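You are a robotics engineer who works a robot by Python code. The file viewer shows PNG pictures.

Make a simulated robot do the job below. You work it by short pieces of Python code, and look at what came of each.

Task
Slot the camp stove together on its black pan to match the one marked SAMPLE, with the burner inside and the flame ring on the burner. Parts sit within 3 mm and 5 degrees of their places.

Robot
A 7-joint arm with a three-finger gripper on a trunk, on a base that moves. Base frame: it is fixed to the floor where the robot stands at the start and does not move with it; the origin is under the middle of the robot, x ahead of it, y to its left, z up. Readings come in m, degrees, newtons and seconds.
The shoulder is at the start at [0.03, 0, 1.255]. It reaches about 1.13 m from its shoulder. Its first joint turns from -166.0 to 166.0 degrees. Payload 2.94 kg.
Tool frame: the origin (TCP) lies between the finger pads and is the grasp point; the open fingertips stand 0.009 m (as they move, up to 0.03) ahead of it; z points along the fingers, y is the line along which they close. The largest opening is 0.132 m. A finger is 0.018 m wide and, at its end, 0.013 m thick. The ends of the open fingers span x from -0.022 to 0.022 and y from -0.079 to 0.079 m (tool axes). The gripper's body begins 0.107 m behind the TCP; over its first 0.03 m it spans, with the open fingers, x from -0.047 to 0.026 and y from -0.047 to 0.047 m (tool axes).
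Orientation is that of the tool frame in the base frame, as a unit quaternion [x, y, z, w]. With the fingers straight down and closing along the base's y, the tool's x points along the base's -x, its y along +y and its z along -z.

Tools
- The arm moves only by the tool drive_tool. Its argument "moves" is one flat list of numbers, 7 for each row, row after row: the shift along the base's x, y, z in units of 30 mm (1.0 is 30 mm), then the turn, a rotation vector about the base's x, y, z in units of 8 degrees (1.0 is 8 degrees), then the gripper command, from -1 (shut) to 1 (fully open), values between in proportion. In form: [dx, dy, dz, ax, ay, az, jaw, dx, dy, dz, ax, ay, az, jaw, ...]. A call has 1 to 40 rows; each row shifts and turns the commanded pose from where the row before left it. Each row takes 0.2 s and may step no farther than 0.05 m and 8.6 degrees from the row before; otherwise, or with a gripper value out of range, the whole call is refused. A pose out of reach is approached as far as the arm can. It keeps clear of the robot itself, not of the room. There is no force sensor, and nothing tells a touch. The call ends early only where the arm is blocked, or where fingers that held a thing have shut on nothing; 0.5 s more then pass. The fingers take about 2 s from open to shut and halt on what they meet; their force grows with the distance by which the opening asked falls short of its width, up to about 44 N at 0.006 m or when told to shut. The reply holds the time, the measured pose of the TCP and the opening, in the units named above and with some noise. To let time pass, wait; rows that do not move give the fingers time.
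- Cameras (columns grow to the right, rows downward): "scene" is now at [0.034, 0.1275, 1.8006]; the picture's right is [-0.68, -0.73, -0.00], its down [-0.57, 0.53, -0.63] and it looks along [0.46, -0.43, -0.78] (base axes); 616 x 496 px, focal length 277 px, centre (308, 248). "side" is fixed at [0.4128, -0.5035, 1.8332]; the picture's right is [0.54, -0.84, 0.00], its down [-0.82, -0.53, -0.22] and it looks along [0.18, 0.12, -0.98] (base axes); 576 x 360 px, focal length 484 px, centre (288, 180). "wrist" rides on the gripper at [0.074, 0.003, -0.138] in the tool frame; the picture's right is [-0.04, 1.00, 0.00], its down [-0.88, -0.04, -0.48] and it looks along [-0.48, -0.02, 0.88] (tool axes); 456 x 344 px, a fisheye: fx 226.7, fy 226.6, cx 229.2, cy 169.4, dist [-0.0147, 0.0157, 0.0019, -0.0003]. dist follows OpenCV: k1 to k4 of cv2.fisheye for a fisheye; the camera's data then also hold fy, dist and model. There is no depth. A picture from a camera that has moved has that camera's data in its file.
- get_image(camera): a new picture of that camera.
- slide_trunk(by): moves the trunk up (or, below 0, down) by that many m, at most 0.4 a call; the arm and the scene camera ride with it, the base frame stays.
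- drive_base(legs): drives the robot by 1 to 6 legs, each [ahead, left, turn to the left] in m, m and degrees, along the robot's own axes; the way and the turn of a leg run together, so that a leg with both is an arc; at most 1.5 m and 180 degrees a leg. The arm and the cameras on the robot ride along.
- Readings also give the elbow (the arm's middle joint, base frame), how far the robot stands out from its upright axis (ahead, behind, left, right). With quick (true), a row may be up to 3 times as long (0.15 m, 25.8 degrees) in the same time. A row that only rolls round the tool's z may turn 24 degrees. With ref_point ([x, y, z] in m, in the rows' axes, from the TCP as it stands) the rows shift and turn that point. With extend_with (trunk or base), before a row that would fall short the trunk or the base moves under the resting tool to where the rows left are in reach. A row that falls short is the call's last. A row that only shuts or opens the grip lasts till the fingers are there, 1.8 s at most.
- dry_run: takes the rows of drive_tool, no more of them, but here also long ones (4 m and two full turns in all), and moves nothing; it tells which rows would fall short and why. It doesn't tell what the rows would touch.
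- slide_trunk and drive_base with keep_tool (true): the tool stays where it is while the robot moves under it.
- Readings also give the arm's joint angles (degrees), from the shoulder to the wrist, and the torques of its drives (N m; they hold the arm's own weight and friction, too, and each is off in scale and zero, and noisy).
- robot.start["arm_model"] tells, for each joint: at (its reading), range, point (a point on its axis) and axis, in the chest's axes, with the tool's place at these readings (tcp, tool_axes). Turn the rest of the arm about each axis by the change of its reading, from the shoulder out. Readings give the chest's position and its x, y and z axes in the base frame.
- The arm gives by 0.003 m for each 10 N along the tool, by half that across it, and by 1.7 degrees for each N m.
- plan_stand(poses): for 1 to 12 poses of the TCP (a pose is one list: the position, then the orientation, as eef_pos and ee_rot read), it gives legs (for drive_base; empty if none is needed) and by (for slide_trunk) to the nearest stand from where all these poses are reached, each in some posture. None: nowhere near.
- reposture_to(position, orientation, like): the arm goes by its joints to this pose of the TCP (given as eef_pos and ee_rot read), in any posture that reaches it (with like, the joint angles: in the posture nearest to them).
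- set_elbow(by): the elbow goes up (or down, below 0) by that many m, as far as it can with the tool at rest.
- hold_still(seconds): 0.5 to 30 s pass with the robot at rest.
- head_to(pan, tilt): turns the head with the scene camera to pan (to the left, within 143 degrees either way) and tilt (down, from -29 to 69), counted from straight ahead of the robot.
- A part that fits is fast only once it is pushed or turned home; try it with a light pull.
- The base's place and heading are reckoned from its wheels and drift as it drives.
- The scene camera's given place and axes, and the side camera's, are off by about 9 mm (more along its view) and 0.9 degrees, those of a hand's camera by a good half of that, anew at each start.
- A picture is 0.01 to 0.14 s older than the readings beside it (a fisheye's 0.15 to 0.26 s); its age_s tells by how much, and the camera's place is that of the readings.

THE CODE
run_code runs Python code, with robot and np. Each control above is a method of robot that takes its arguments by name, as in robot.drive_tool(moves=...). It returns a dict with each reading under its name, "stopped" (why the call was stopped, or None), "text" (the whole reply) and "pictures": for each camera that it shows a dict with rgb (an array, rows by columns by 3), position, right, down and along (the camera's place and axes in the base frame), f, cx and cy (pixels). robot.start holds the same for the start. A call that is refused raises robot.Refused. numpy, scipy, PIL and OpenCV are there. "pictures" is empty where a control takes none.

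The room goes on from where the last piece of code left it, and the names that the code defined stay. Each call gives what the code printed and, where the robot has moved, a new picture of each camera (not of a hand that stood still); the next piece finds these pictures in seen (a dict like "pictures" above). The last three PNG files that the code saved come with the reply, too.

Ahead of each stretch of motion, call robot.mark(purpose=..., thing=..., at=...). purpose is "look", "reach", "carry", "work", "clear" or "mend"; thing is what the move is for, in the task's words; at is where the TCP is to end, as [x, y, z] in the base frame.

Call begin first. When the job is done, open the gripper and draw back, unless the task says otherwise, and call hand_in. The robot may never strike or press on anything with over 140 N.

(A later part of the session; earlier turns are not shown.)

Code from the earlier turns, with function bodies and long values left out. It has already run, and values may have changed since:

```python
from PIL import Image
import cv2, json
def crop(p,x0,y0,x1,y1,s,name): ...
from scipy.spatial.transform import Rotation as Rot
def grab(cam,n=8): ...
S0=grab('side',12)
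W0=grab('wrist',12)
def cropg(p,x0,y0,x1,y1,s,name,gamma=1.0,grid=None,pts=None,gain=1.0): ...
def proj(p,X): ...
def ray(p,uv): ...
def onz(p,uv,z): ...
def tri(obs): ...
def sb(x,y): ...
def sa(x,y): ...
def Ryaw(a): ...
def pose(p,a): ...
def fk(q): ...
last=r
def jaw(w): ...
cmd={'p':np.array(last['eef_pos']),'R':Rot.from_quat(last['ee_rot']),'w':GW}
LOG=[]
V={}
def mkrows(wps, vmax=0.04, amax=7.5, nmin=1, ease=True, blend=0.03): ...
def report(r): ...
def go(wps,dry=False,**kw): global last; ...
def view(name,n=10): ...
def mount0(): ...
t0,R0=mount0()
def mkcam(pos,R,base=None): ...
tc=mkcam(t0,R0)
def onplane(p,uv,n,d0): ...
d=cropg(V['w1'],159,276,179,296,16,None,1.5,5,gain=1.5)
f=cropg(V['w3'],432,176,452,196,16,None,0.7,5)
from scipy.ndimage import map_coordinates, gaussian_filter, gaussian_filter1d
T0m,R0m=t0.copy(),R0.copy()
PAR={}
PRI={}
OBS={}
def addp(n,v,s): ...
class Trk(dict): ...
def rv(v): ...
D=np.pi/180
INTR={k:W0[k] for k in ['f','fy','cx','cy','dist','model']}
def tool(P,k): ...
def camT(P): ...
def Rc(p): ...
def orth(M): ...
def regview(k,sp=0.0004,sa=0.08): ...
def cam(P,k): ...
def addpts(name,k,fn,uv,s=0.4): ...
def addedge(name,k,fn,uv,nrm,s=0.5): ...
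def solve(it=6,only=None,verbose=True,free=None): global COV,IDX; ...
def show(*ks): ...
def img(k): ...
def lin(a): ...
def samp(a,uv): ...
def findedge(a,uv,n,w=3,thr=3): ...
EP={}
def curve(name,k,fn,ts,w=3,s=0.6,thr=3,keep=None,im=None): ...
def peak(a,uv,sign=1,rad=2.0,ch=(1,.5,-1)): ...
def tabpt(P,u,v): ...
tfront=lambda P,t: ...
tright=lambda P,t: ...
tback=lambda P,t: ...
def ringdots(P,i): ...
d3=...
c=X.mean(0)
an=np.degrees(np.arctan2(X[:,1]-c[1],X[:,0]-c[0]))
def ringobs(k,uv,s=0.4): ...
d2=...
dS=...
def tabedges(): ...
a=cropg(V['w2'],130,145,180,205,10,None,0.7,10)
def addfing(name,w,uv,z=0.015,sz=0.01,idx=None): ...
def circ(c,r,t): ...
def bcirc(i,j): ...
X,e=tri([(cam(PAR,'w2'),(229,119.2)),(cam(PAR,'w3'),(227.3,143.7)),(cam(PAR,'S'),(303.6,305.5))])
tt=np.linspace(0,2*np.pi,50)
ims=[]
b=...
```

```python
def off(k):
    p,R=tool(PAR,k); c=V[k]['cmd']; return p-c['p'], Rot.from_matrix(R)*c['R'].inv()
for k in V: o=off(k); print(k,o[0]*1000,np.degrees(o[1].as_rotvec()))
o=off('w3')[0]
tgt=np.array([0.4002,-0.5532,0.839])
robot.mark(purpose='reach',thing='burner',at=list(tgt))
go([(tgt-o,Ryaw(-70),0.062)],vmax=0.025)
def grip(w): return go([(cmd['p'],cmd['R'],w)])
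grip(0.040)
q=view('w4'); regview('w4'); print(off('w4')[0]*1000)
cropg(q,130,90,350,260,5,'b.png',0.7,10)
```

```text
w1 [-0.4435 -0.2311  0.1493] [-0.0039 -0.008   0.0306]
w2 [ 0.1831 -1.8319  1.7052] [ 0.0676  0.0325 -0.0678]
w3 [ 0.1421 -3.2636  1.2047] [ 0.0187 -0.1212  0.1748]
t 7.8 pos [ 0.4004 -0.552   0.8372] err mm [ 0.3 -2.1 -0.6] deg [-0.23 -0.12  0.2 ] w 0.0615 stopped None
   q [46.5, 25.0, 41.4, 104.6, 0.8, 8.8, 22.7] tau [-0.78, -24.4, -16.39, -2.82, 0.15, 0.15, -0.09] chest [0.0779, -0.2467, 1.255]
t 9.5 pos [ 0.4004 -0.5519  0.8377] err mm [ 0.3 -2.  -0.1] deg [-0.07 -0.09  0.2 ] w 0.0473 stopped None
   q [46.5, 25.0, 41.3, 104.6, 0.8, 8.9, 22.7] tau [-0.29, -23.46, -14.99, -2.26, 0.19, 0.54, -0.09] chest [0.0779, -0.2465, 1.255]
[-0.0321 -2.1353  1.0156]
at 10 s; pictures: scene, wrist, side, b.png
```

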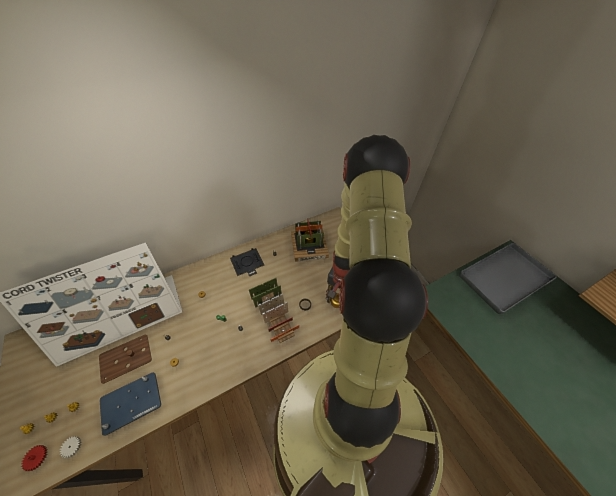

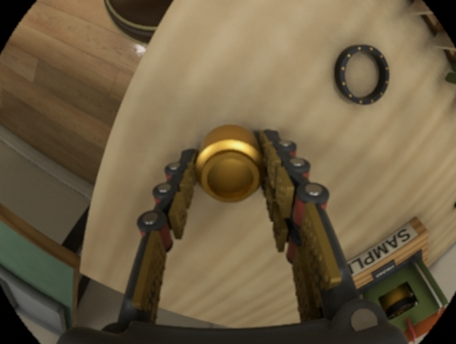

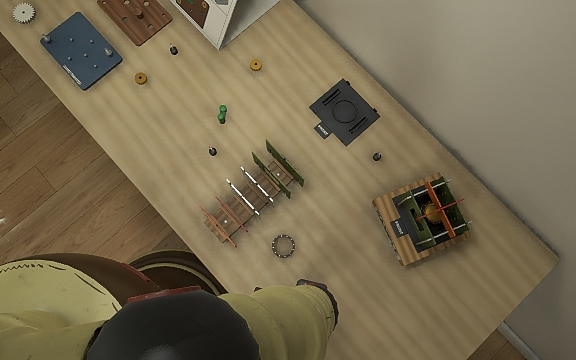

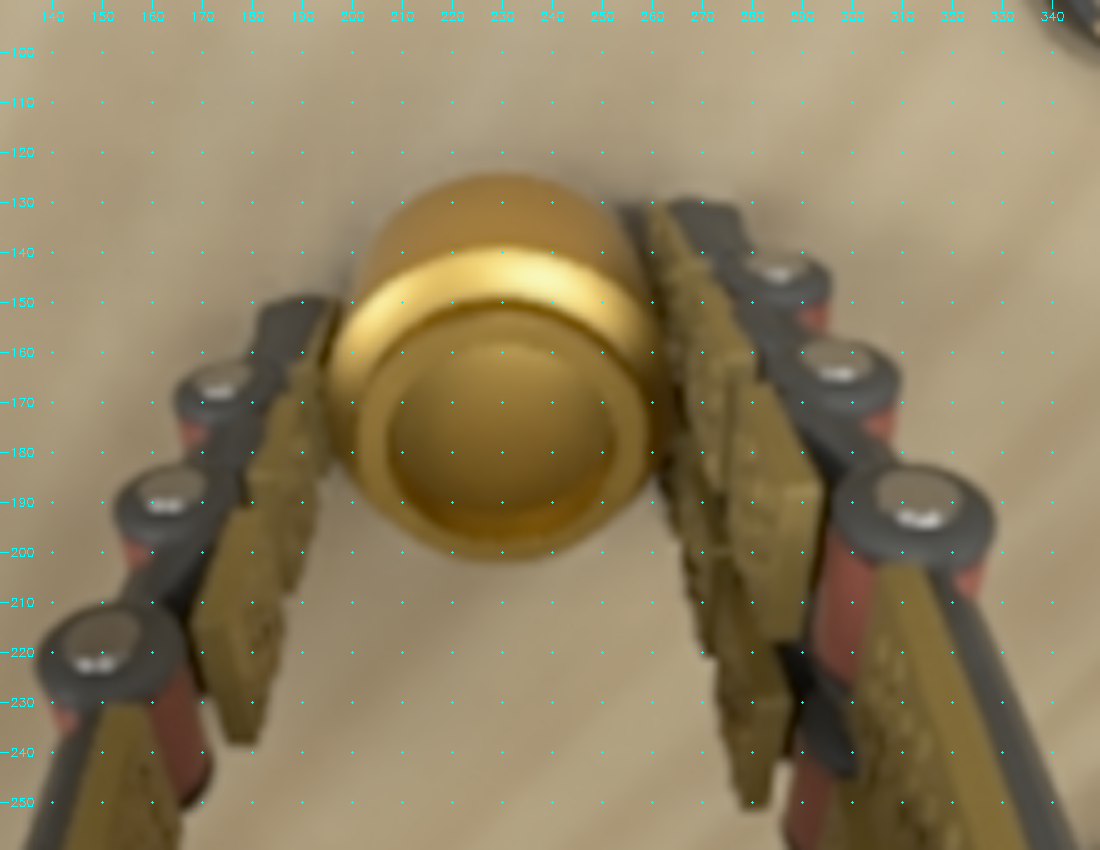

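```python
tgt=[0.640,-0.52,0.965]
robot.mark(purpose='carry',thing='burner',at=tgt)
go([([0.41,-0.55,0.89],Ryaw(-70),0.04),(tgt,Ryaw(-72),0.04)])
q=view('w5'); regview('w5'); print(off('w5')[0]*1000)
cropg(q,0,0,456,344,2.4,'a.png',0.7,20)
cropg(q,170,180,300,310,8,'b.png',0.6,10)
```

```text
t 11.7 pos [ 0.639  -0.5219  0.9649] err mm [-1.  -1.9 -0.1] deg [ 0.41 -0.02  0.14] w 0.0473 stopped None
   q [27.9, 28.8, 26.8, 87.5, 0.7, 36.7, 43.5] tau [0.24, -30.81, -21.71, -8.59, 0.29, 0.21, -0.14] chest [0.082, -0.2463, 1.2542]
[ 0.1984 -2.5936  0.9236]
at 12 s; pictures: scene, wrist, side, a.png, b.png
```

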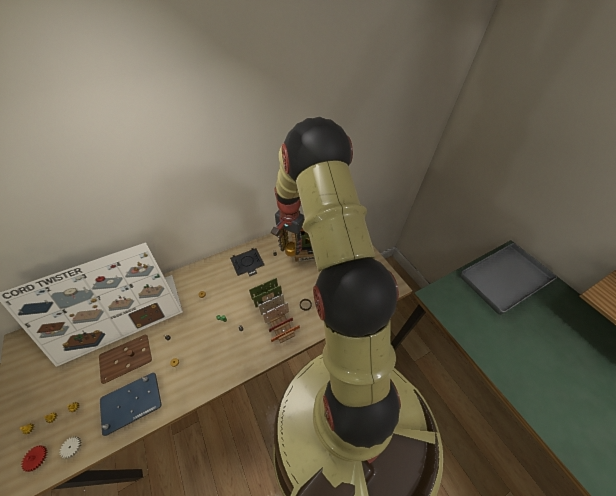

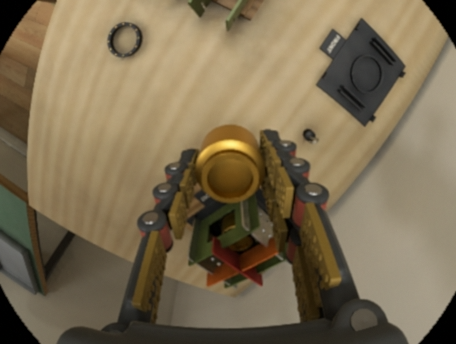

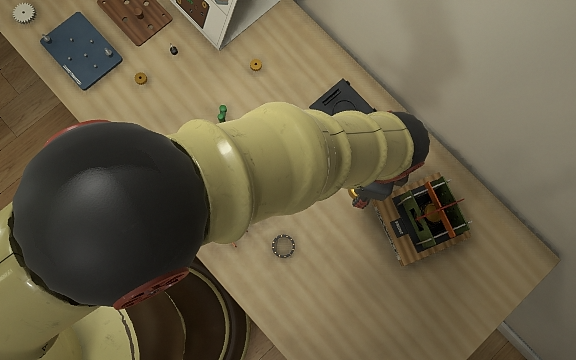

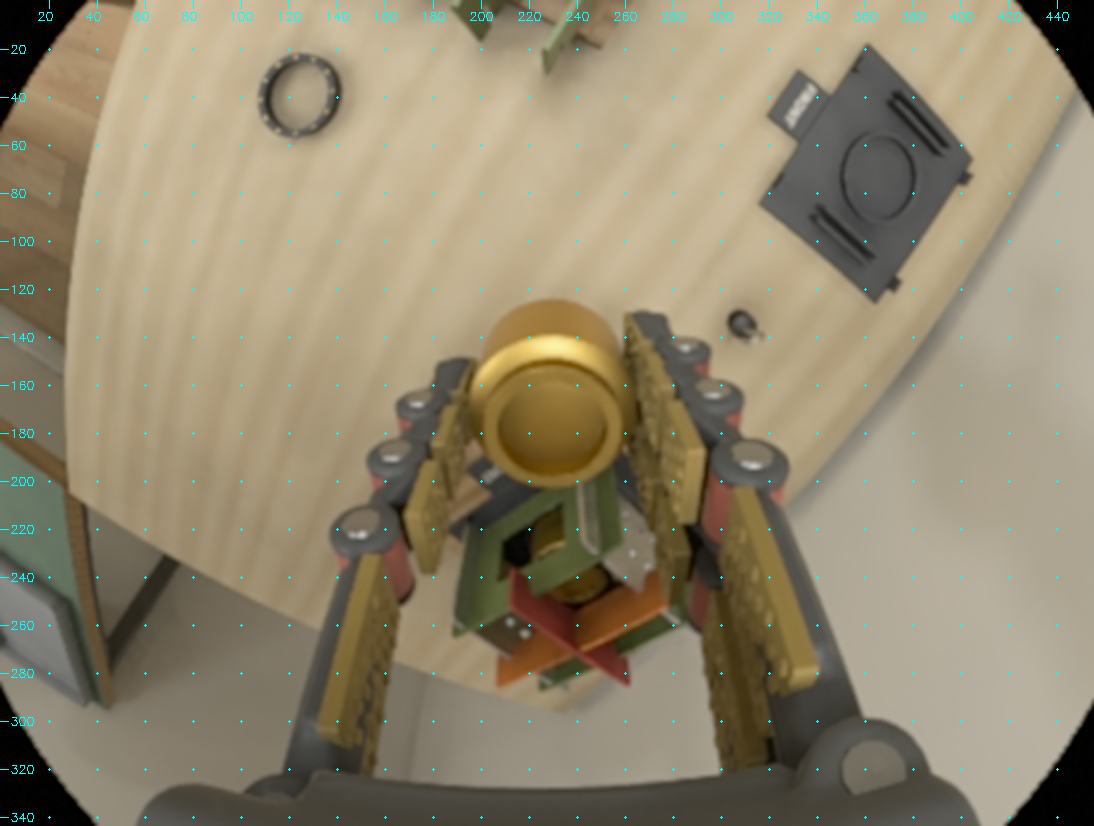

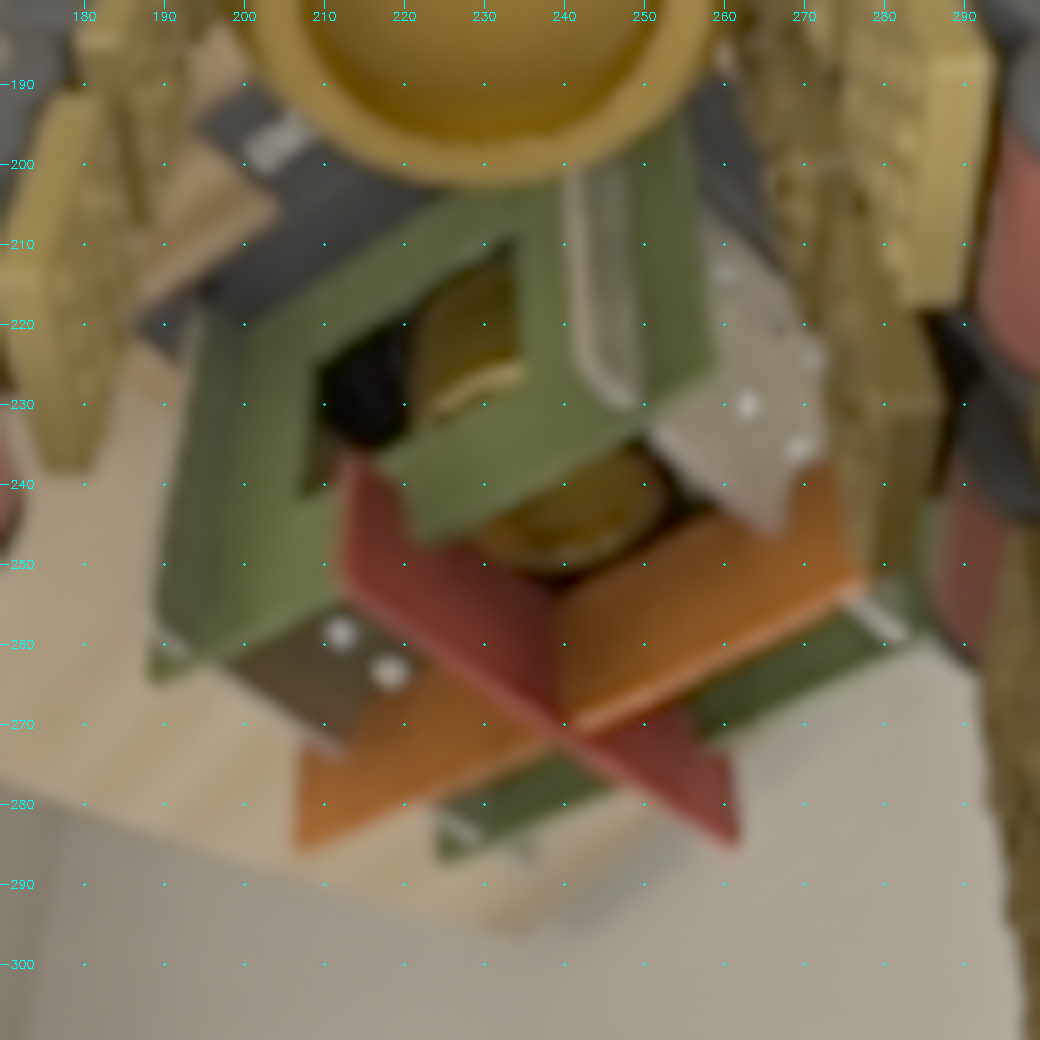

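```python
def autoring(k,s=0.4,keep=None):
    uv=proj(cam(PAR,k),ringdots(PAR,np.arange(12))); uv2=peak(img(k),uv,rad=2.5,ch=(1,1,0)); 
    print(k,np.round(uv2-uv,1).T); return uv2
for k in ['w4','w5']:
    autoring(k)
curve('tf_w4','w4',tfront,np.arange(.02,.45,.02),w=3); curve('tr_w4','w4',tright,np.arange(.02,.5,.02),w=3,keep=lambda u:(u[:,0]<125)|((u[:,0]>170)&(u[:,0]<220)))
curve('tf_w5','w5',tfront,np.arange(.02,.45,.02),w=3); curve('tr_w5','w5',tright,np.arange(.02,.5,.02),w=3,keep=lambda u:(u[:,0]<125)|((u[:,0]>170)&(u[:,0]<220)))
solve(verbose='t')
ims=[]
for k,b in [('w4',(328,40,398,110,8)),('w5',(102,16,148,63,12))]:
    ims.append(cropg(img(k),*b,None,0.7,10,list(proj(cam(PAR,k),ringdots(PAR,np.arange(12)))))[:560])
Image.fromarray(np.hstack(ims)).save('a.png')
cropg(img('w5'),305,10,415,132,9,'b.png',0.6,10)
```

```text
w4 [[ 0.3  0.3  0.2  0.2  0.2  0.1  2.5  2.5  2.5  2.5  2.5  2.5]
 [ 0.1  0.1 -0.1  0.2  0.2  0.1  2.5  2.5  2.5 -2.5 -2.5 -2.5]]
w5 [[-2.5 -2.5 -2.5 -2.5 -2.5 -2.5 -0.3 -2.5 -2.5 -0.7  2.5 -2.5]
 [-2.5 -2.5  2.5 -1.8  2.2  2.5 -2.5 -2.5 -1.9  2.5 -2.5 -2.5]]
{'tc_w1': 0.7, 'tc_w2': 2.1, 'tc_w3': 0.7, 'tc2_w1': 0.4, 'tc2_w2': 0.3, 'tc2_S': 0.3, 'tf_w1': 0.3, 'tr_w1': 0.4, 'tf_w2': 0.4, 'tr_w2': 0.8, 'tf_w3': 0.8, 'tr_w3': 0.2, 'tf_S': 0.1, 'tr_S': 0.2, 'tb_S': 0.1, 'tf_w4': 0.3, 'tr_w4': 0.3, 'tf_w5': 0.3, 'tr_w5': 0.3}
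at 12 s; pictures: a.png, b.png
```

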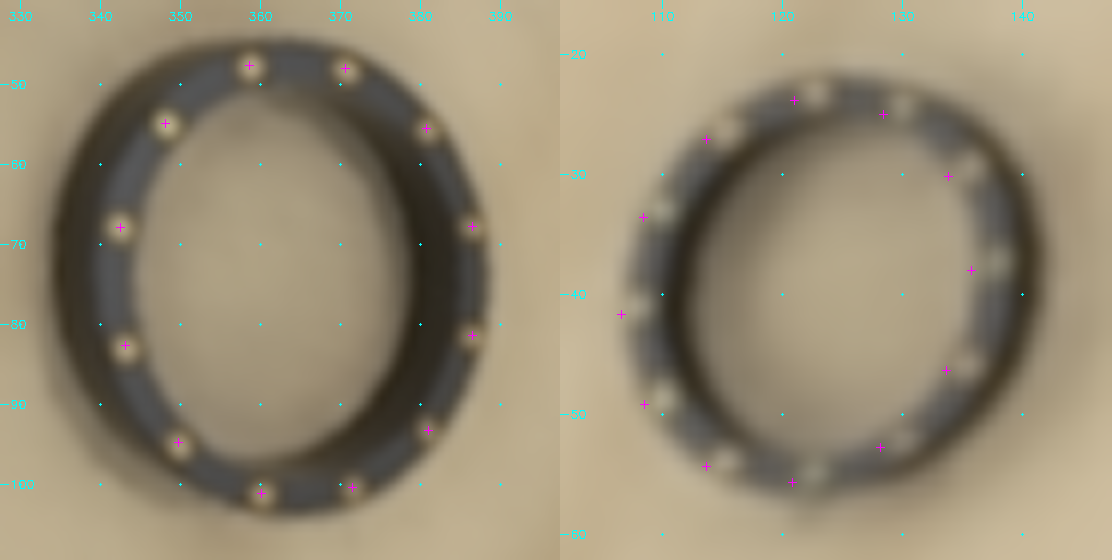

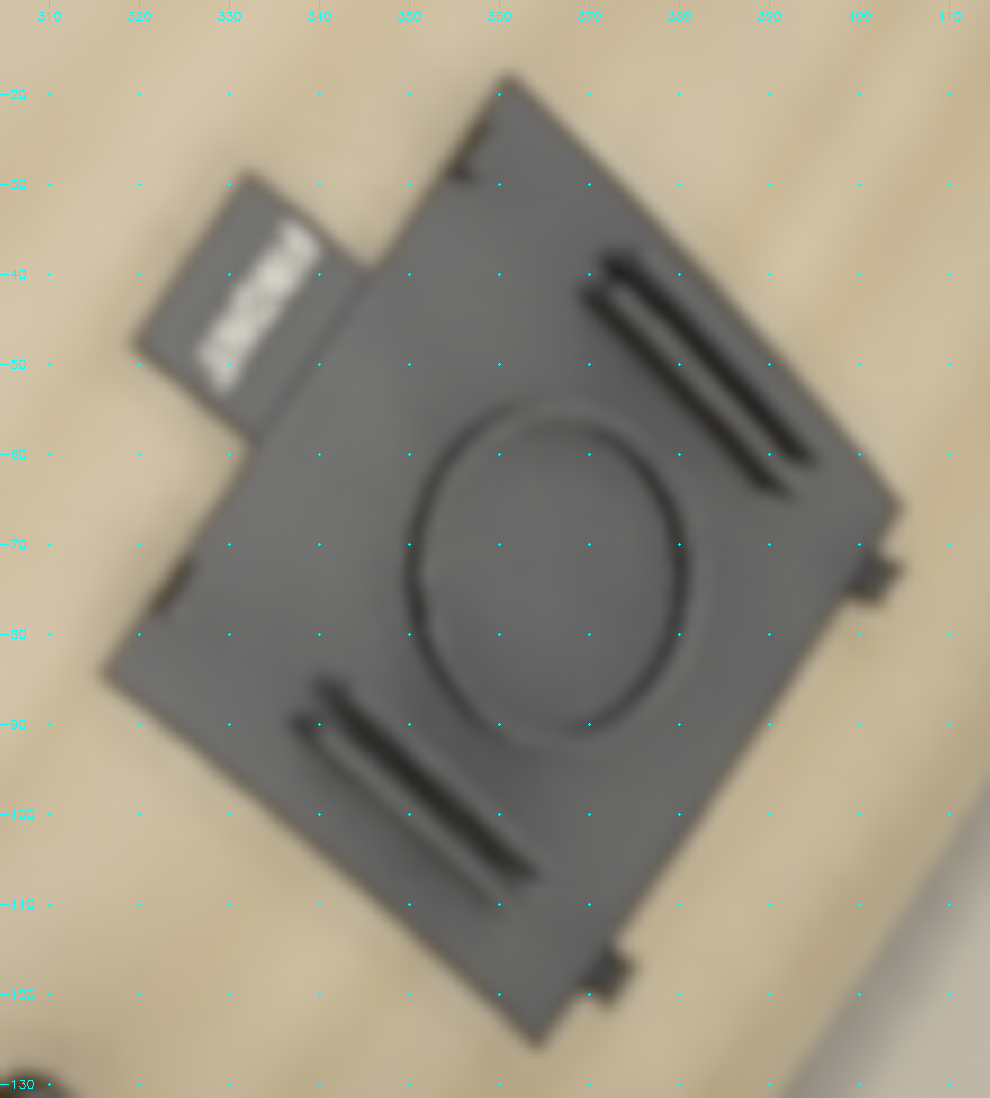

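```python
d4=np.array([(251,66),(347,69),(429,129),(473,227),(473,336),(429,430),(353,488),(263,494),(181,444),(126,348),(122,228),(167,124)])/8+[327.5,39.5]
ringobs('w4',d4)
d5=(np.array([(816,94),(903,104),(970,167),(995,262),(966,364),(903,441),(815,472),(727,461),(664,397),(640,304),(663,210),(728,130)])-[560,0])/12+[101.5,15.5]
ringobs('w5',d5)
solve(verbose=False)
X=onz(cam(PAR,'w5'),np.array([(361,17),(405.3,66),(364.2,126.5),(315.2,84.4)]),0.804); print(X,X.mean(0))
addp('pan',[*X.mean(0)[:2],-15*D],[.05,.05,.1]); addp('pdim',[0.052,0.061,0.004],[.005,.005,.002])
def fr(c,a,z,u,v,w):
    u,v,w=np.broadcast_arrays(*[np.asarray(x,float) for x in(u,v,w)]); C,S=np.cos(a),np.sin(a)
    return np.stack([c[0]+C*u-S*v,c[1]+S*u+C*v,z+w],-1)
PANK='pan'
def panpt(P,u,v,w=0,key=None):
    p=P[key or PANK]; return fr(p,p[2],P['table'][2]+P['pdim'][2],u,v,w)
def topan(X):
    p=PAR[PANK]; d=np.asarray(X)-panpt(PAR,0,0); C,S=np.cos(p[2]),np.sin(p[2]); return np.stack([C*d[...,0]+S*d[...,1],-S*d[...,0]+C*d[...,1],d[...,2]],-1)
def panedges(k,w=3,keep=None,sides='FBLR',s=0.6):
    c=topan(cam(PAR,k)['position']); a,b,h=PAR['pdim']; key=PANK
    tv=np.r_[-.056,-.052,-.048,-.03,-.026,-.022,.022,.026,.03,.048,.052,.056]
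    for n in sides:
        sg=-1 if n in 'FR' else 1
        if n in 'FB':
            low=float(c[0]*sg>a); ts=tv if n=='F' else np.r_[-.056,-.052,np.arange(-.024,.025,.006),.052,.056]
            fn=lambda P,t,sg=sg,low=low:panpt(P,sg*P['pdim'][0],t,-low*P['pdim'][2],key)
        else:
            low=float(c[1]*sg>b); ts=np.arange(-.045,.046,.0075)
            fn=lambda P,t,sg=sg,low=low:panpt(P,t,sg*P['pdim'][1],-low*P['pdim'][2],key)
        curve('pan'+n+'_'+k,k,fn,ts,w=w,keep=keep,s=s)
panedges('w5'); solve(verbose=False)
for i in range(2):
    panedges('w5',2); panedges('S',2); panedges('w2',2,keep=lambda u:u[:,0]>390,sides='FB'); panedges('w1',2,sides='FBR',s=1); solve(verbose=i==1)
show('mount','table','ring','pan','pdim','intr','side',*['v_'+k for k in V]); print(PAR['pan'][2]/D)
def rect(k,z,ur=(-.075,.075),vr=(-.075,.075),res=0.00025,gamma=.6,gain=1,step=.01,fn=None,im=None):
    us=np.arange(ur[1],ur[0],-res); vs=np.arange(vr[1],vr[0],-res); Vv,U=np.meshgrid(vs,us)
    uv=proj(cam(PAR,k),(fn or (lambda u,v,w:panpt(PAR,u,v,w)))(U,Vv,z)).astype(np.float32)
    a=cv2.remap(img(im or k).astype(np.float32),uv[...,0],uv[...,1],cv2.INTER_CUBIC)
    a=np.ascontiguousarray((np.clip(a/255*gain,0,1)**gamma*255).astype(np.uint8))
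    for u in np.arange(np.ceil(ur[0]/step)*step,ur[1],step):
        Y=int(round((ur[1]-u)/res)); cv2.putText(a,'%d'%round(u*1000),(2,Y+4),0,0.35,(0,255,255),1)
        for v in np.arange(np.ceil(vr[0]/step)*step,vr[1],step):
            cv2.circle(a,(int(round((vr[1]-v)/res)),Y),1,(0,255,255),-1)
    for v in np.arange(np.ceil(vr[0]/step)*step,vr[1],step): cv2.putText(a,'%d'%round(v*1000),(int(round((vr[1]-v)/res))-8,10),0,0.35,(0,255,255),1)
    return a
def save(n,*ims,vert=False): Image.fromarray((np.vstack if vert else np.hstack)(ims)).save(n)
save('a.png',rect('w5',0),rect('S',0),rect('w2',0))
```

```text
[[ 0.771  -0.3299  0.804 ]
 [ 0.8728 -0.3586  0.804 ]
 [ 0.8392 -0.4771  0.804 ]
 [ 0.7376 -0.4487  0.804 ]] [ 0.8052 -0.4036  0.804 ]
{'ring_w3': 0.4, 'ring_w2': 0.4, 'ring_S': 0.5, 'tc_w1': 0.5, 'tc_w2': 1.9, 'tc_w3': 0.5, 'tc2_w1': 0.4, 'tc2_w2': 0.1, 'tc2_S': 0.4, 'tf_w1': 0.3, 'tr_w1': 0.5, 'tf_w2': 0.3, 'tr_w2': 0.6, 'tf_w3': 0.8, 'tr_w3': 0.2, 'tf_S': 0.1, 'tr_S': 0.2, 'tb_S': 0.1, 'fg_open': 1.0, 'fg_w2': 0.5, 'fg_w3': 0.5, 'tf_w4': 0.3, 'tr_w4': 0.3, 'tf_w5': 0.3, 'tr_w5': 0.4, 'ring_w4': 0.2, 'ring_w5': 0.3, 'panF_w5': 0.2, 'panB_w5': 0.1, 'panL_w5': 0.1, 'panR_w5': 0.1, 'panF_S': 0.1, 'panB_S': 0.1, 'panL_S': 0.1, 'panR_S': 0.2, 'panF_w2': 0.2, 'panB_w2': 0.2, 'panF_w1': 0.2, 'panB_w1': 0.4, 'panR_w1': 0.1}
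mount [ 0.0012 -0.0071  0.0077 -0.0072 -0.0026  0.0045] +- [0.0003 0.0005 0.001  0.0026 0.0027 0.0013]
table [ 0.2296 -0.821   0.799  -0.2519  0.5612] +- [0.0005 0.0006 0.0012 0.0015 0.0013]
ring [ 0.4783 -0.4522  0.8099  0.0218  2.305 ] +- [0.0004 0.0004 0.0011 0.0001 0.0033]
pan [ 0.8073 -0.4034 -0.2718] +- [0.0009 0.0007 0.0037]
pdim [0.0532 0.0623 0.0017] +- [0.0004 0.0003 0.0009]
intr [ 0.0006  0.5773 -0.1068] +- [0.0015 0.5842 0.5874]
side [ 0.0007  0.0041 -0.0033  0.0004  0.0023  0.0001  0.0001] +- [0.0052 0.0048 0.0037 0.0045 0.0049 0.0019 0.0029]
v_w1 [ 0.0001 -0.0006  0.0003 -0.0013 -0.0016 -0.0024] +- [0.0004 0.0004 0.0004 0.0013 0.0011 0.0011]
v_w2 [ 0.0001  0.0002 -0.0005  0.0014 -0.0009  0.0011] +- [0.0003 0.0003 0.0003 0.0011 0.0011 0.001 ]
v_w3 [ 0.0002  0.0004  0.0005  0.0005 -0.0007  0.0001] +- [0.0003 0.0003 0.0003 0.0011 0.0012 0.001 ]
v_w4 [ 0.0001  0.0001 -0.0002  0.0002 -0.0005  0.0013] +- [0.0003 0.0003 0.0003 0.0011 0.0013 0.001 ]
v_w5 [-0.0005 -0.0001  0.      0.0004  0.0017 -0.0014] +- [0.0004 0.0003 0.0003 0.0011 0.0012 0.001 ]
-15.57105724275979
at 12 s; pictures: a.png
```

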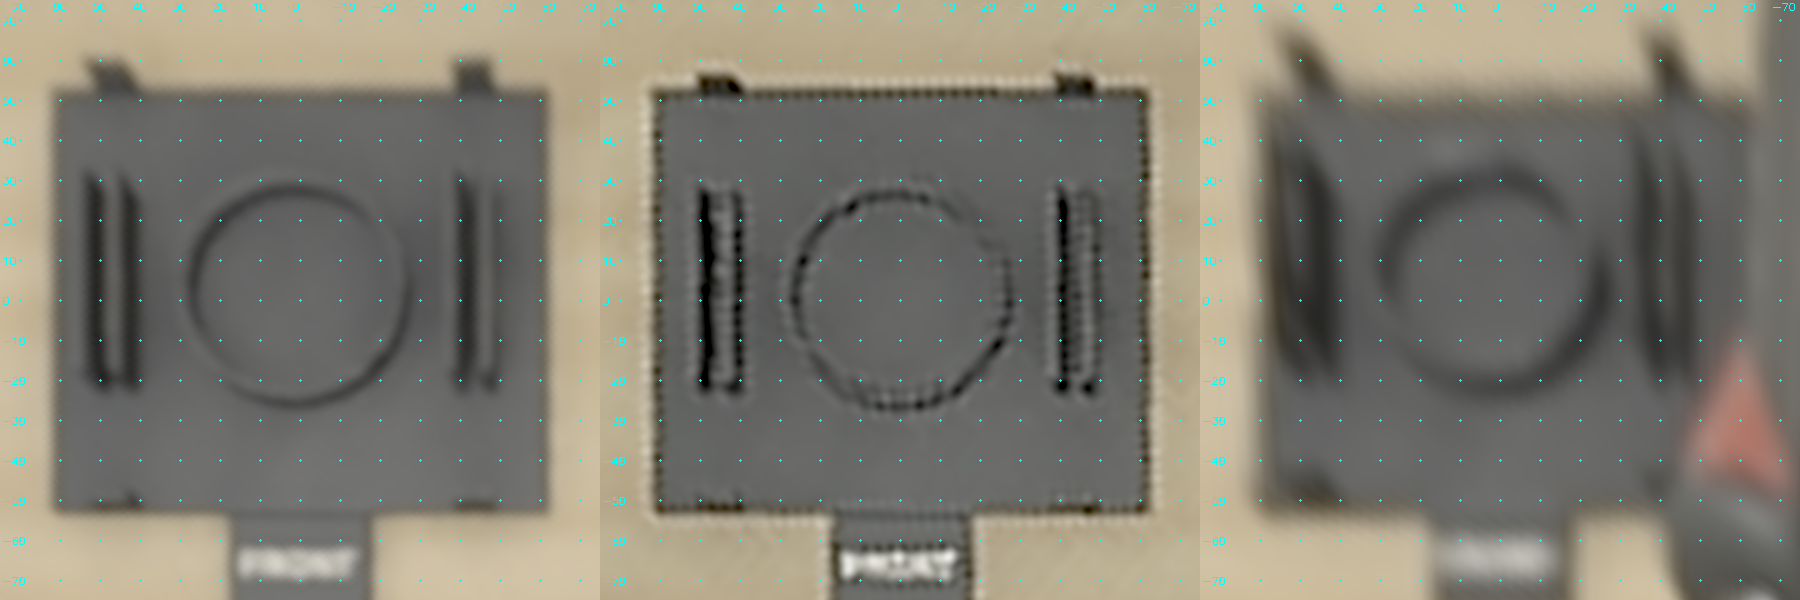

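```python
addp('hb',[0,0,0.040],[.003,.001,.001])  # held burner: tool x,y, z of its bottom
def hb(i,j): return lambda P,t:circ([P['hb'][0],P['hb'][1],P['hb'][2]-(P['bdim'][j] if j is not None else 0)],P['bdim'][i],t)
PAR['bdim'][:]=[0.024,0.031,0.0187,0.044,0.015]
for i in range(2):
    curve('hb0','T',hb(0,None),np.radians(np.arange(-50,51,10)),im='w5',w=3)
    curve('hb1','T',hb(0,1),np.radians(np.arange(-50,51,10)),im='w5',w=3)
    curve('hb2','T',hb(2,3),np.radians(np.r_[np.arange(130,231,10),80,90,100,260,270,280]),im='w5',w=3)
    curve('hb3','T',hb(4,3),np.radians(np.arange(90,271,10)),im='w5',w=2)
    solve(free=['hb','bdim'],verbose='hb')
show('hb','bdim')
cropg(img('w5'),185,115,275,210,8,'c.png',0.7,10,[proj(cam(PAR,'T'),hb(i,j)(PAR,tt)) for i,j in [(0,None),(0,1),(2,3),(4,3)]])
o=off('w5')[0]
tgt=np.array([*PAR['pan'][:2],0.885])
robot.mark(purpose='carry',thing='burner',at=list(tgt))
go([([0.78,-0.415,0.94],Ryaw(-100),0.04),(tgt-o,Ryaw(-105.6),0.04)])
q=view('w6'); regview('w6'); print(off('w6')[0]*1000)
cropg(q,0,0,456,344,2.4,'a.png',0.7,20)
save('b.png',rect('w6',0,res=0.00015))
```

```text
{'hb0': 0.1, 'hb1': 0.3, 'hb2': 1.1, 'hb3': 0.4}
{'hb0': 0.1, 'hb1': 0.2, 'hb2': 1.1, 'hb3': 0.3}
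hb [-0.0013  0.0001  0.0399] +- [0.0008 0.0001 0.001 ]
bdim [0.0245 0.0331 0.0191 0.0419 0.0151] +- [0.0006 0.0006 0.0003 0.0013 0.0002]
t 13.9 pos [ 0.8075 -0.4036  0.8854] err mm [-0.1 -2.9  1.3] deg [-0.04 -0.32  0.33] w 0.0473 stopped None
   q [13.1, 50.4, 21.1, 65.1, 0.2, 42.7, 92.4] tau [-0.03, -38.05, -24.04, -9.89, 0.25, 0.12, -0.17] chest [0.0828, -0.245, 1.2538]
[-0.4263 -2.2883 -2.0203]
at 14 s; pictures: scene, wrist, side, c.png, a.png, b.png
```

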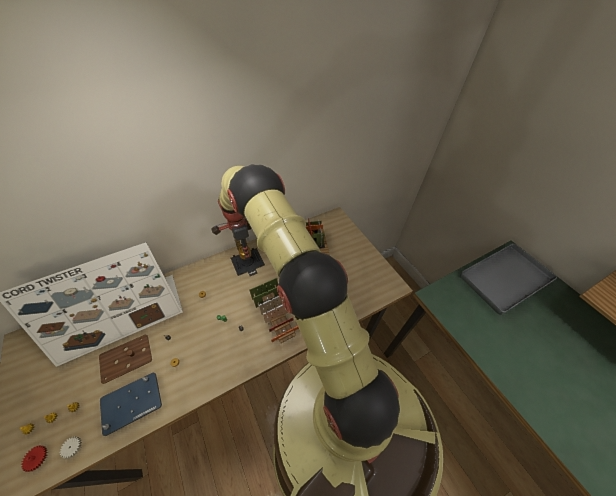

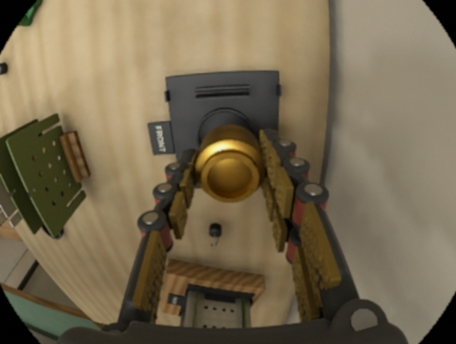

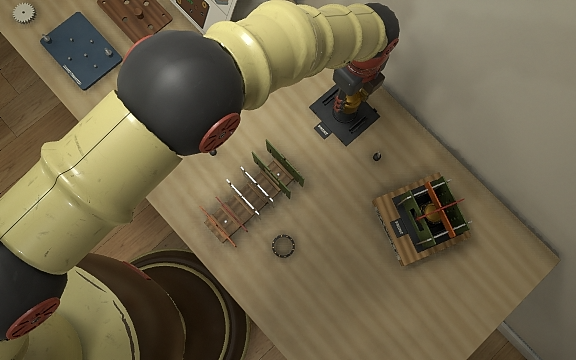

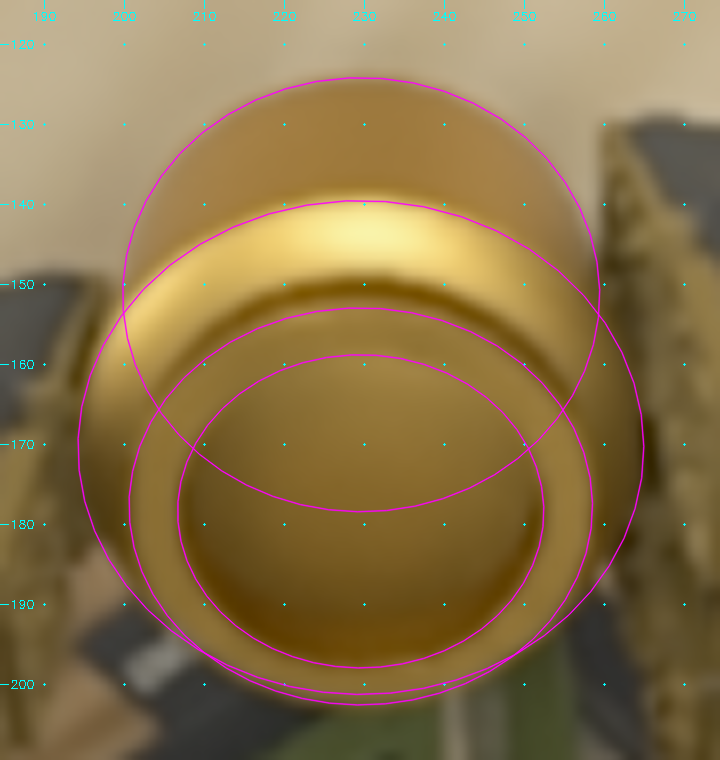

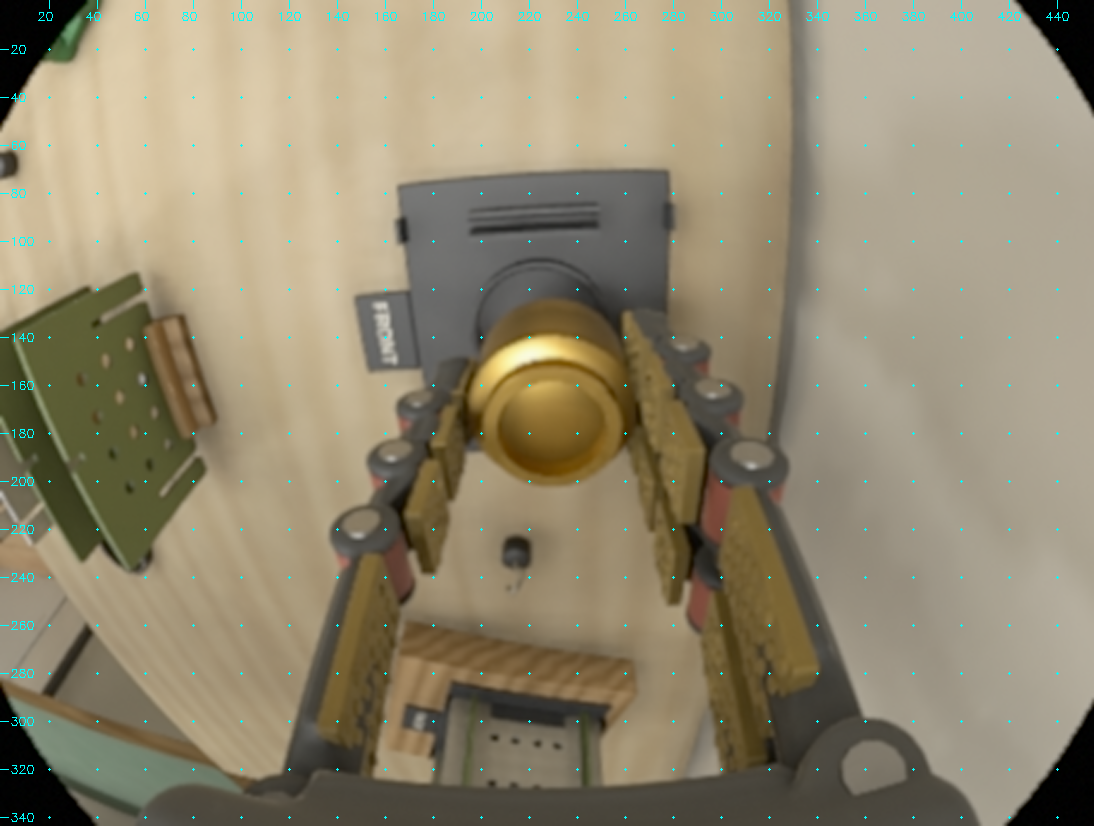

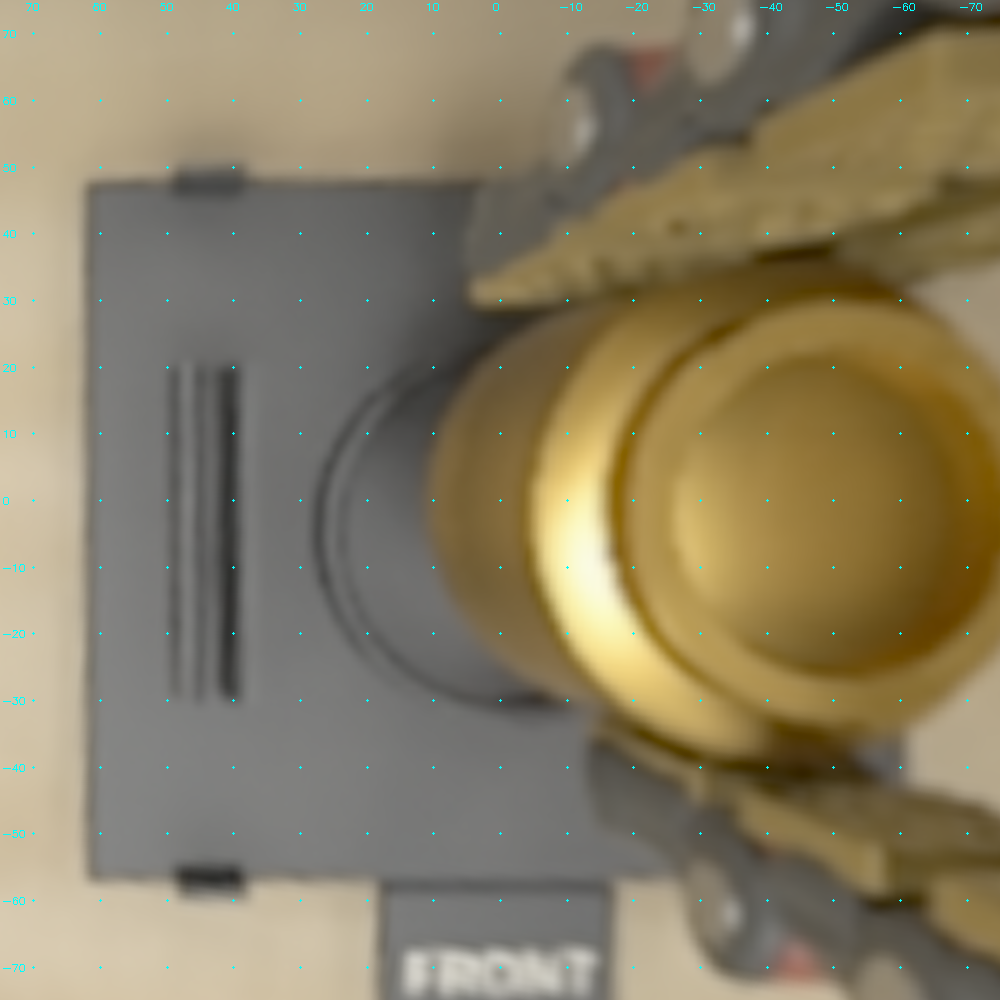

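```python
print(last['pictures'].keys())
for k,p in last['pictures'].items(): print(k,p['position'],p['age_s'])
print(seen['wrist']['position'],seen['wrist']['age_s'],V['w6']['position'],V['w6']['age_s'])
print(last['text'])
def still(t=0.5):
    global last
    last=robot.hold_still(seconds=t); report(last); LOG.append((dict(cmd),{a:b for a,b in last.items() if a!='pictures'}))
still(); print(last['text'])
q=view('w6b'); regview('w6b'); print(off('w6b')[0]*1000,q['position'])
def shift(a,b,box):
    x0,y0,x1,y1=box; A=a[y0:y1,x0:x1].mean(-1).astype(np.float32); B=b[y0:y1,x0:x1].mean(-1).astype(np.float32)
    return cv2.findTransformECC(A,B,np.eye(2,3,dtype=np.float32),cv2.MOTION_TRANSLATION,(3,100,1e-6),None,1)[1][:,2]
print(shift(img('w6'),img('w6b'),(140,60,300,120)),shift(img('w6'),img('w6b'),(10,110,100,240)))
```

```text
dict_keys([])
[ 0.8285 -0.3325  1.0215] 0.16 [ 0.8285 -0.3325  1.0215] 0.16
clock: 13.9
eef_pos: [0.8075, -0.4036, 0.8854]
ee_rot: [0.795, 0.607, 0.002, 0.002]
gripper_width: 0.0473
joint angles: [13.1, 50.4, 21.1, 65.1, 0.2, 42.7, 92.4]
joint torques: [-0.03, -38.05, -24.04, -9.89, 0.25, 0.12, -0.17]
elbow: [0.4908, -0.3325, 1.4293]
joints allow a turn about the tool's z of: [80.0, -260.0]
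trunk travel left (down, up): [-0.319, 0.221]
robot x, y, heading: [0.0753, -0.2457, 0.1]
stands out: [0.791, 0.287, 0.27, 0.27]
chest position: [0.0828, -0.245, 1.2538]
chest axes: [[1.0, 0.0035, -0.0065], [-0.0035, 1.0, 0.0005], [0.0065, -0.0005, 1.0]]
head pan, tilt: [-43.0, 51.0]
t 14.4 pos [ 0.8075 -0.4038  0.8852] err mm [-0.1 -3.1  1.1] deg [-0.04 -0.32  0.33] w 0.0473 stopped None
   q [13.1, 50.4, 21.1, 65.1, 0.2, 42.8, 92.3] tau [-0.51, -38.13, -23.97, -9.74, 0.17, 0.21, -0.13] chest [0.0829, -0.245, 1.2538]
clock: 14.4
eef_pos: [0.8075, -0.4038, 0.8852]
ee_rot: [0.795, 0.607, 0.002, 0.002]
gripper_width: 0.0473
joint angles: [13.1, 50.4, 21.1, 65.1, 0.2, 42.8, 92.3]
joint torques: [-0.51, -38.13, -23.97, -9.74, 0.17, 0.21, -0.13]
elbow: [0.4908, -0.3294, 1.4297]
trunk travel left (down, up): [-0.319, 0.221]
robot x, y, heading: [0.0753, -0.2457, 0.1]
stands out: [0.791, 0.286, 0.27, 0.27]
chest position: [0.0829, -0.245, 1.2538]
chest axes: [[1.0, 0.0035, -0.0066], [-0.0035, 1.0, 0.0005], [0.0066, -0.0005, 1.0]]
head pan, tilt: [-43.0, 51.0]
[-0.3716 -2.3813 -2.2169] [ 0.8286 -0.3326  1.0213]
[ 0.1807 -0.1266] [-0.0281 -0.3098]
at 14 s; pictures: scene, wrist, side
```

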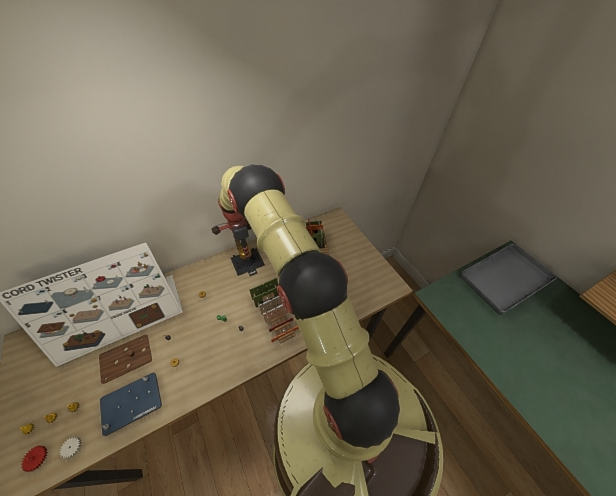

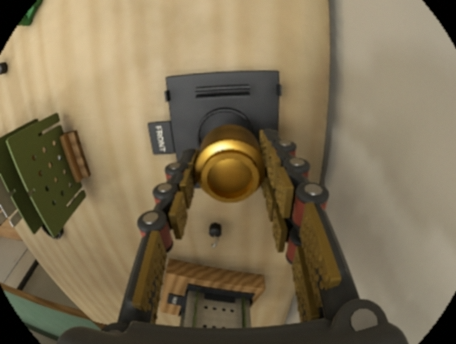

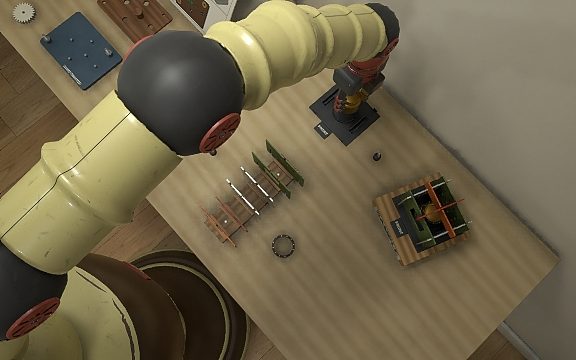

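```python
addp('m0',np.zeros(6),[.001]*3+[.15*D]*3); addp('coff',[0,-.002,0,0,0,0],[.003]*3+[.3*D]*3)
def logR(R): return np.array([R[2,1]-R[1,2],R[0,2]-R[2,0],R[1,0]-R[0,1]])/2
def regview(k,prev=None):
    q=V[k]; R=orth(Rc(q))@R0m.T; q['tR']=R; q['tp']=q['position']-R@T0m
    old=PAR.get('v_'+k); addp('v_'+k,np.zeros(6),[.02]*3+[3*D]*3)
    if old is not None: PAR['v_'+k][:]=old
    Re=Rot.from_quat(q['quat']).as_matrix(); Rk=q['cmd']['R'].as_matrix()
    def f(P):
        p,Rt=tool(P,k); m=P['m0']; c=P['coff']
        return np.r_[(p+Rt@m[:3]-q['tp'])/.0015,logR(Rt@rv(m[3:])@q['tR'].T)/(.2*D),(p-q['eef'])/.0015,logR(Rt@Re.T)/(.2*D),(p-q['cmd']['p']-c[:3])/.0015,(logR(Rt@Rk.T)-c[3:])/(.2*D)]
    OBS['rd_'+k]=f
    if prev:
        q0=V[prev]; R0=q0['cmd']['R'].as_matrix()
        def g(P):
            p,Rt=tool(P,k); p0,Rt0=tool(P,prev)
            return np.r_[((p-q['cmd']['p'])-(p0-q0['cmd']['p']))/.0005,(logR(Rt@Rk.T)-logR(Rt0@R0.T))/(.08*D)]
        OBS['rel_'+k]=g
del V['w6b']
for k in V: regview(k)
regview('w4','w3')
def tbk(k,ts,keep=None): curve('tb_'+k,k,tback,ts,w=3,s=1.5,keep=keep)
k6=lambda u:(u[:,1]<125)|((u[:,0]<178)&(u[:,1]<160))
panedges('w6',7,keep=k6,sides='FBL'); solve(verbose=False)
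panedges('w6',2,keep=k6,sides='FBL'); solve()
show('mount','m0','coff','table','ring','pan','pdim','intr',*['v_'+k for k in V]); print(PAR['pan'][2]/D)
for k in V: o=off(k); print(k,o[0]*1000,np.degrees(o[1].as_rotvec()))
p,R=tool(PAR,'w6'); print('burner in pan frame',topan(p+R@PAR['hb'])*1000)
save('b.png',rect('w6',0,res=0.00015))
cropg(img('w6'),155,62,290,142,10,'a.png',0.9,10,gain=1.6)
cropg(img('w6'),0,105,100,245,8,'c.png',0.7,10)
```

```text
{'ring_w3': 0.4, 'ring_w2': 0.4, 'ring_S': 0.5, 'tc_w1': 0.8, 'tc_w2': 1.2, 'tc_w3': 0.4, 'tc2_w1': 0.5, 'tc2_w2': 0.4, 'tc2_S': 0.3, 'tf_w1': 0.2, 'tr_w1': 0.3, 'tf_w2': 0.3, 'tr_w2': 0.2, 'tf_w3': 0.8, 'tr_w3': 0.2, 'tf_S': 0.1, 'tr_S': 0.2, 'tb_S': 0.1, 'fg_open': 0.9, 'fg_w2': 0.3, 'fg_w3': 0.6, 'tf_w4': 0.3, 'tr_w4': 0.2, 'tf_w5': 0.2, 'tr_w5': 0.3, 'ring_w4': 0.2, 'ring_w5': 0.3, 'panF_w5': 0.3, 'panB_w5': 0.1, 'panL_w5': 0.1, 'panR_w5': 0.1, 'panF_S': 0.1, 'panB_S': 0.1, 'panL_S': 0.1, 'panR_S': 0.2, 'panF_w2': 0.3, 'panB_w2': 0.2, 'panF_w1': 0.2, 'panB_w1': 0.4, 'panR_w1': 0.1, 'hb0': 0.1, 'hb1': 0.2, 'hb2': 1.1, 'hb3': 0.3, 'rd_w1': 0.5, 'rd_w2': 0.4, 'rd_w3': 0.3, 'rd_w4': 0.3, 'rd_w5': 0.7, 'rd_w6': 0.6, 'rel_w4': 0.7, 'panF_w6': 0.4, 'panB_w6': 0.2, 'panL_w6': 0.2}
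mount [ 0.0007 -0.007   0.0077 -0.0075 -0.001   0.0013] +- [0.0004 0.0006 0.001  0.0029 0.0029 0.0015]
m0 [-0.0002  0.0002 -0.0001 -0.0005  0.0004 -0.0002] +- [0.0006 0.0006 0.0007 0.0015 0.0015 0.0016]
coff [-0.0002 -0.002   0.0004  0.0001 -0.0014  0.0021] +- [0.0008 0.0008 0.0008 0.0018 0.0017 0.0018]
table [ 0.2311 -0.821   0.7994 -0.2474  0.5587] +- [0.0008 0.001  0.0013 0.0017 0.0014]
ring [ 0.477  -0.4521  0.8107  0.0216  2.3094] +- [0.0006 0.0006 0.0013 0.0001 0.0034]
pan [ 0.8041 -0.4023 -0.267 ] +- [0.0008 0.0008 0.0032]
pdim [0.0529 0.0619 0.0021] +- [0.0003 0.0003 0.0009]
intr [ 0.0013  0.1488 -0.0664] +- [0.0016 0.6009 0.5872]
v_w1 [ 0.001  -0.0014  0.0001 -0.0019 -0.0015 -0.0024] +- [0.0008 0.0008 0.0009 0.0019 0.0018 0.0016]
v_w2 [-0.0003  0.0002 -0.0015  0.001  -0.0009  0.002 ] +- [0.0006 0.0006 0.0007 0.0018 0.0018 0.0015]
v_w3 [-0.0003  0.0007  0.0002 -0.001  -0.0003  0.0003] +- [0.0006 0.0006 0.0006 0.0015 0.0016 0.0014]
v_w4 [-0.0003  0.0001 -0.0003 -0.0009 -0.0006  0.0017] +- [0.0006 0.0006 0.0006 0.0015 0.0016 0.0014]
v_w5 [-0.0026  0.0007 -0.0006 -0.0002  0.0025 -0.0019] +- [0.0007 0.0006 0.0007 0.0017 0.0018 0.0015]
v_w6 [ 0.0011 -0.0004  0.0012  0.0003  0.001  -0.0011] +- [0.0008 0.0008 0.0009 0.0022 0.0022 0.0021]
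-15.297987916460162
w1 [ 0.3269 -1.2812  0.0646] [-0.0501 -0.0332 -0.0038]
w2 [ 0.0079 -1.6992  0.8425] [ 0.0579 -0.0104  0.0021]
w3 [-0.02   -2.8179  0.9205] [-0.0545 -0.1249  0.2132]
w4 [-0.3258 -2.0128  0.6697] [-0.0575 -0.1082  0.2375]
w5 [-2.3754 -1.8566  0.3668] [0.3124 0.0146 0.1055]
w6 [ 0.6295 -2.6631 -0.7771] [-0.0567 -0.2656  0.2255]
burner in pan frame [ 4.5547 -1.2564 41.9058]
at 14 s; pictures: b.png, a.png, c.png
```

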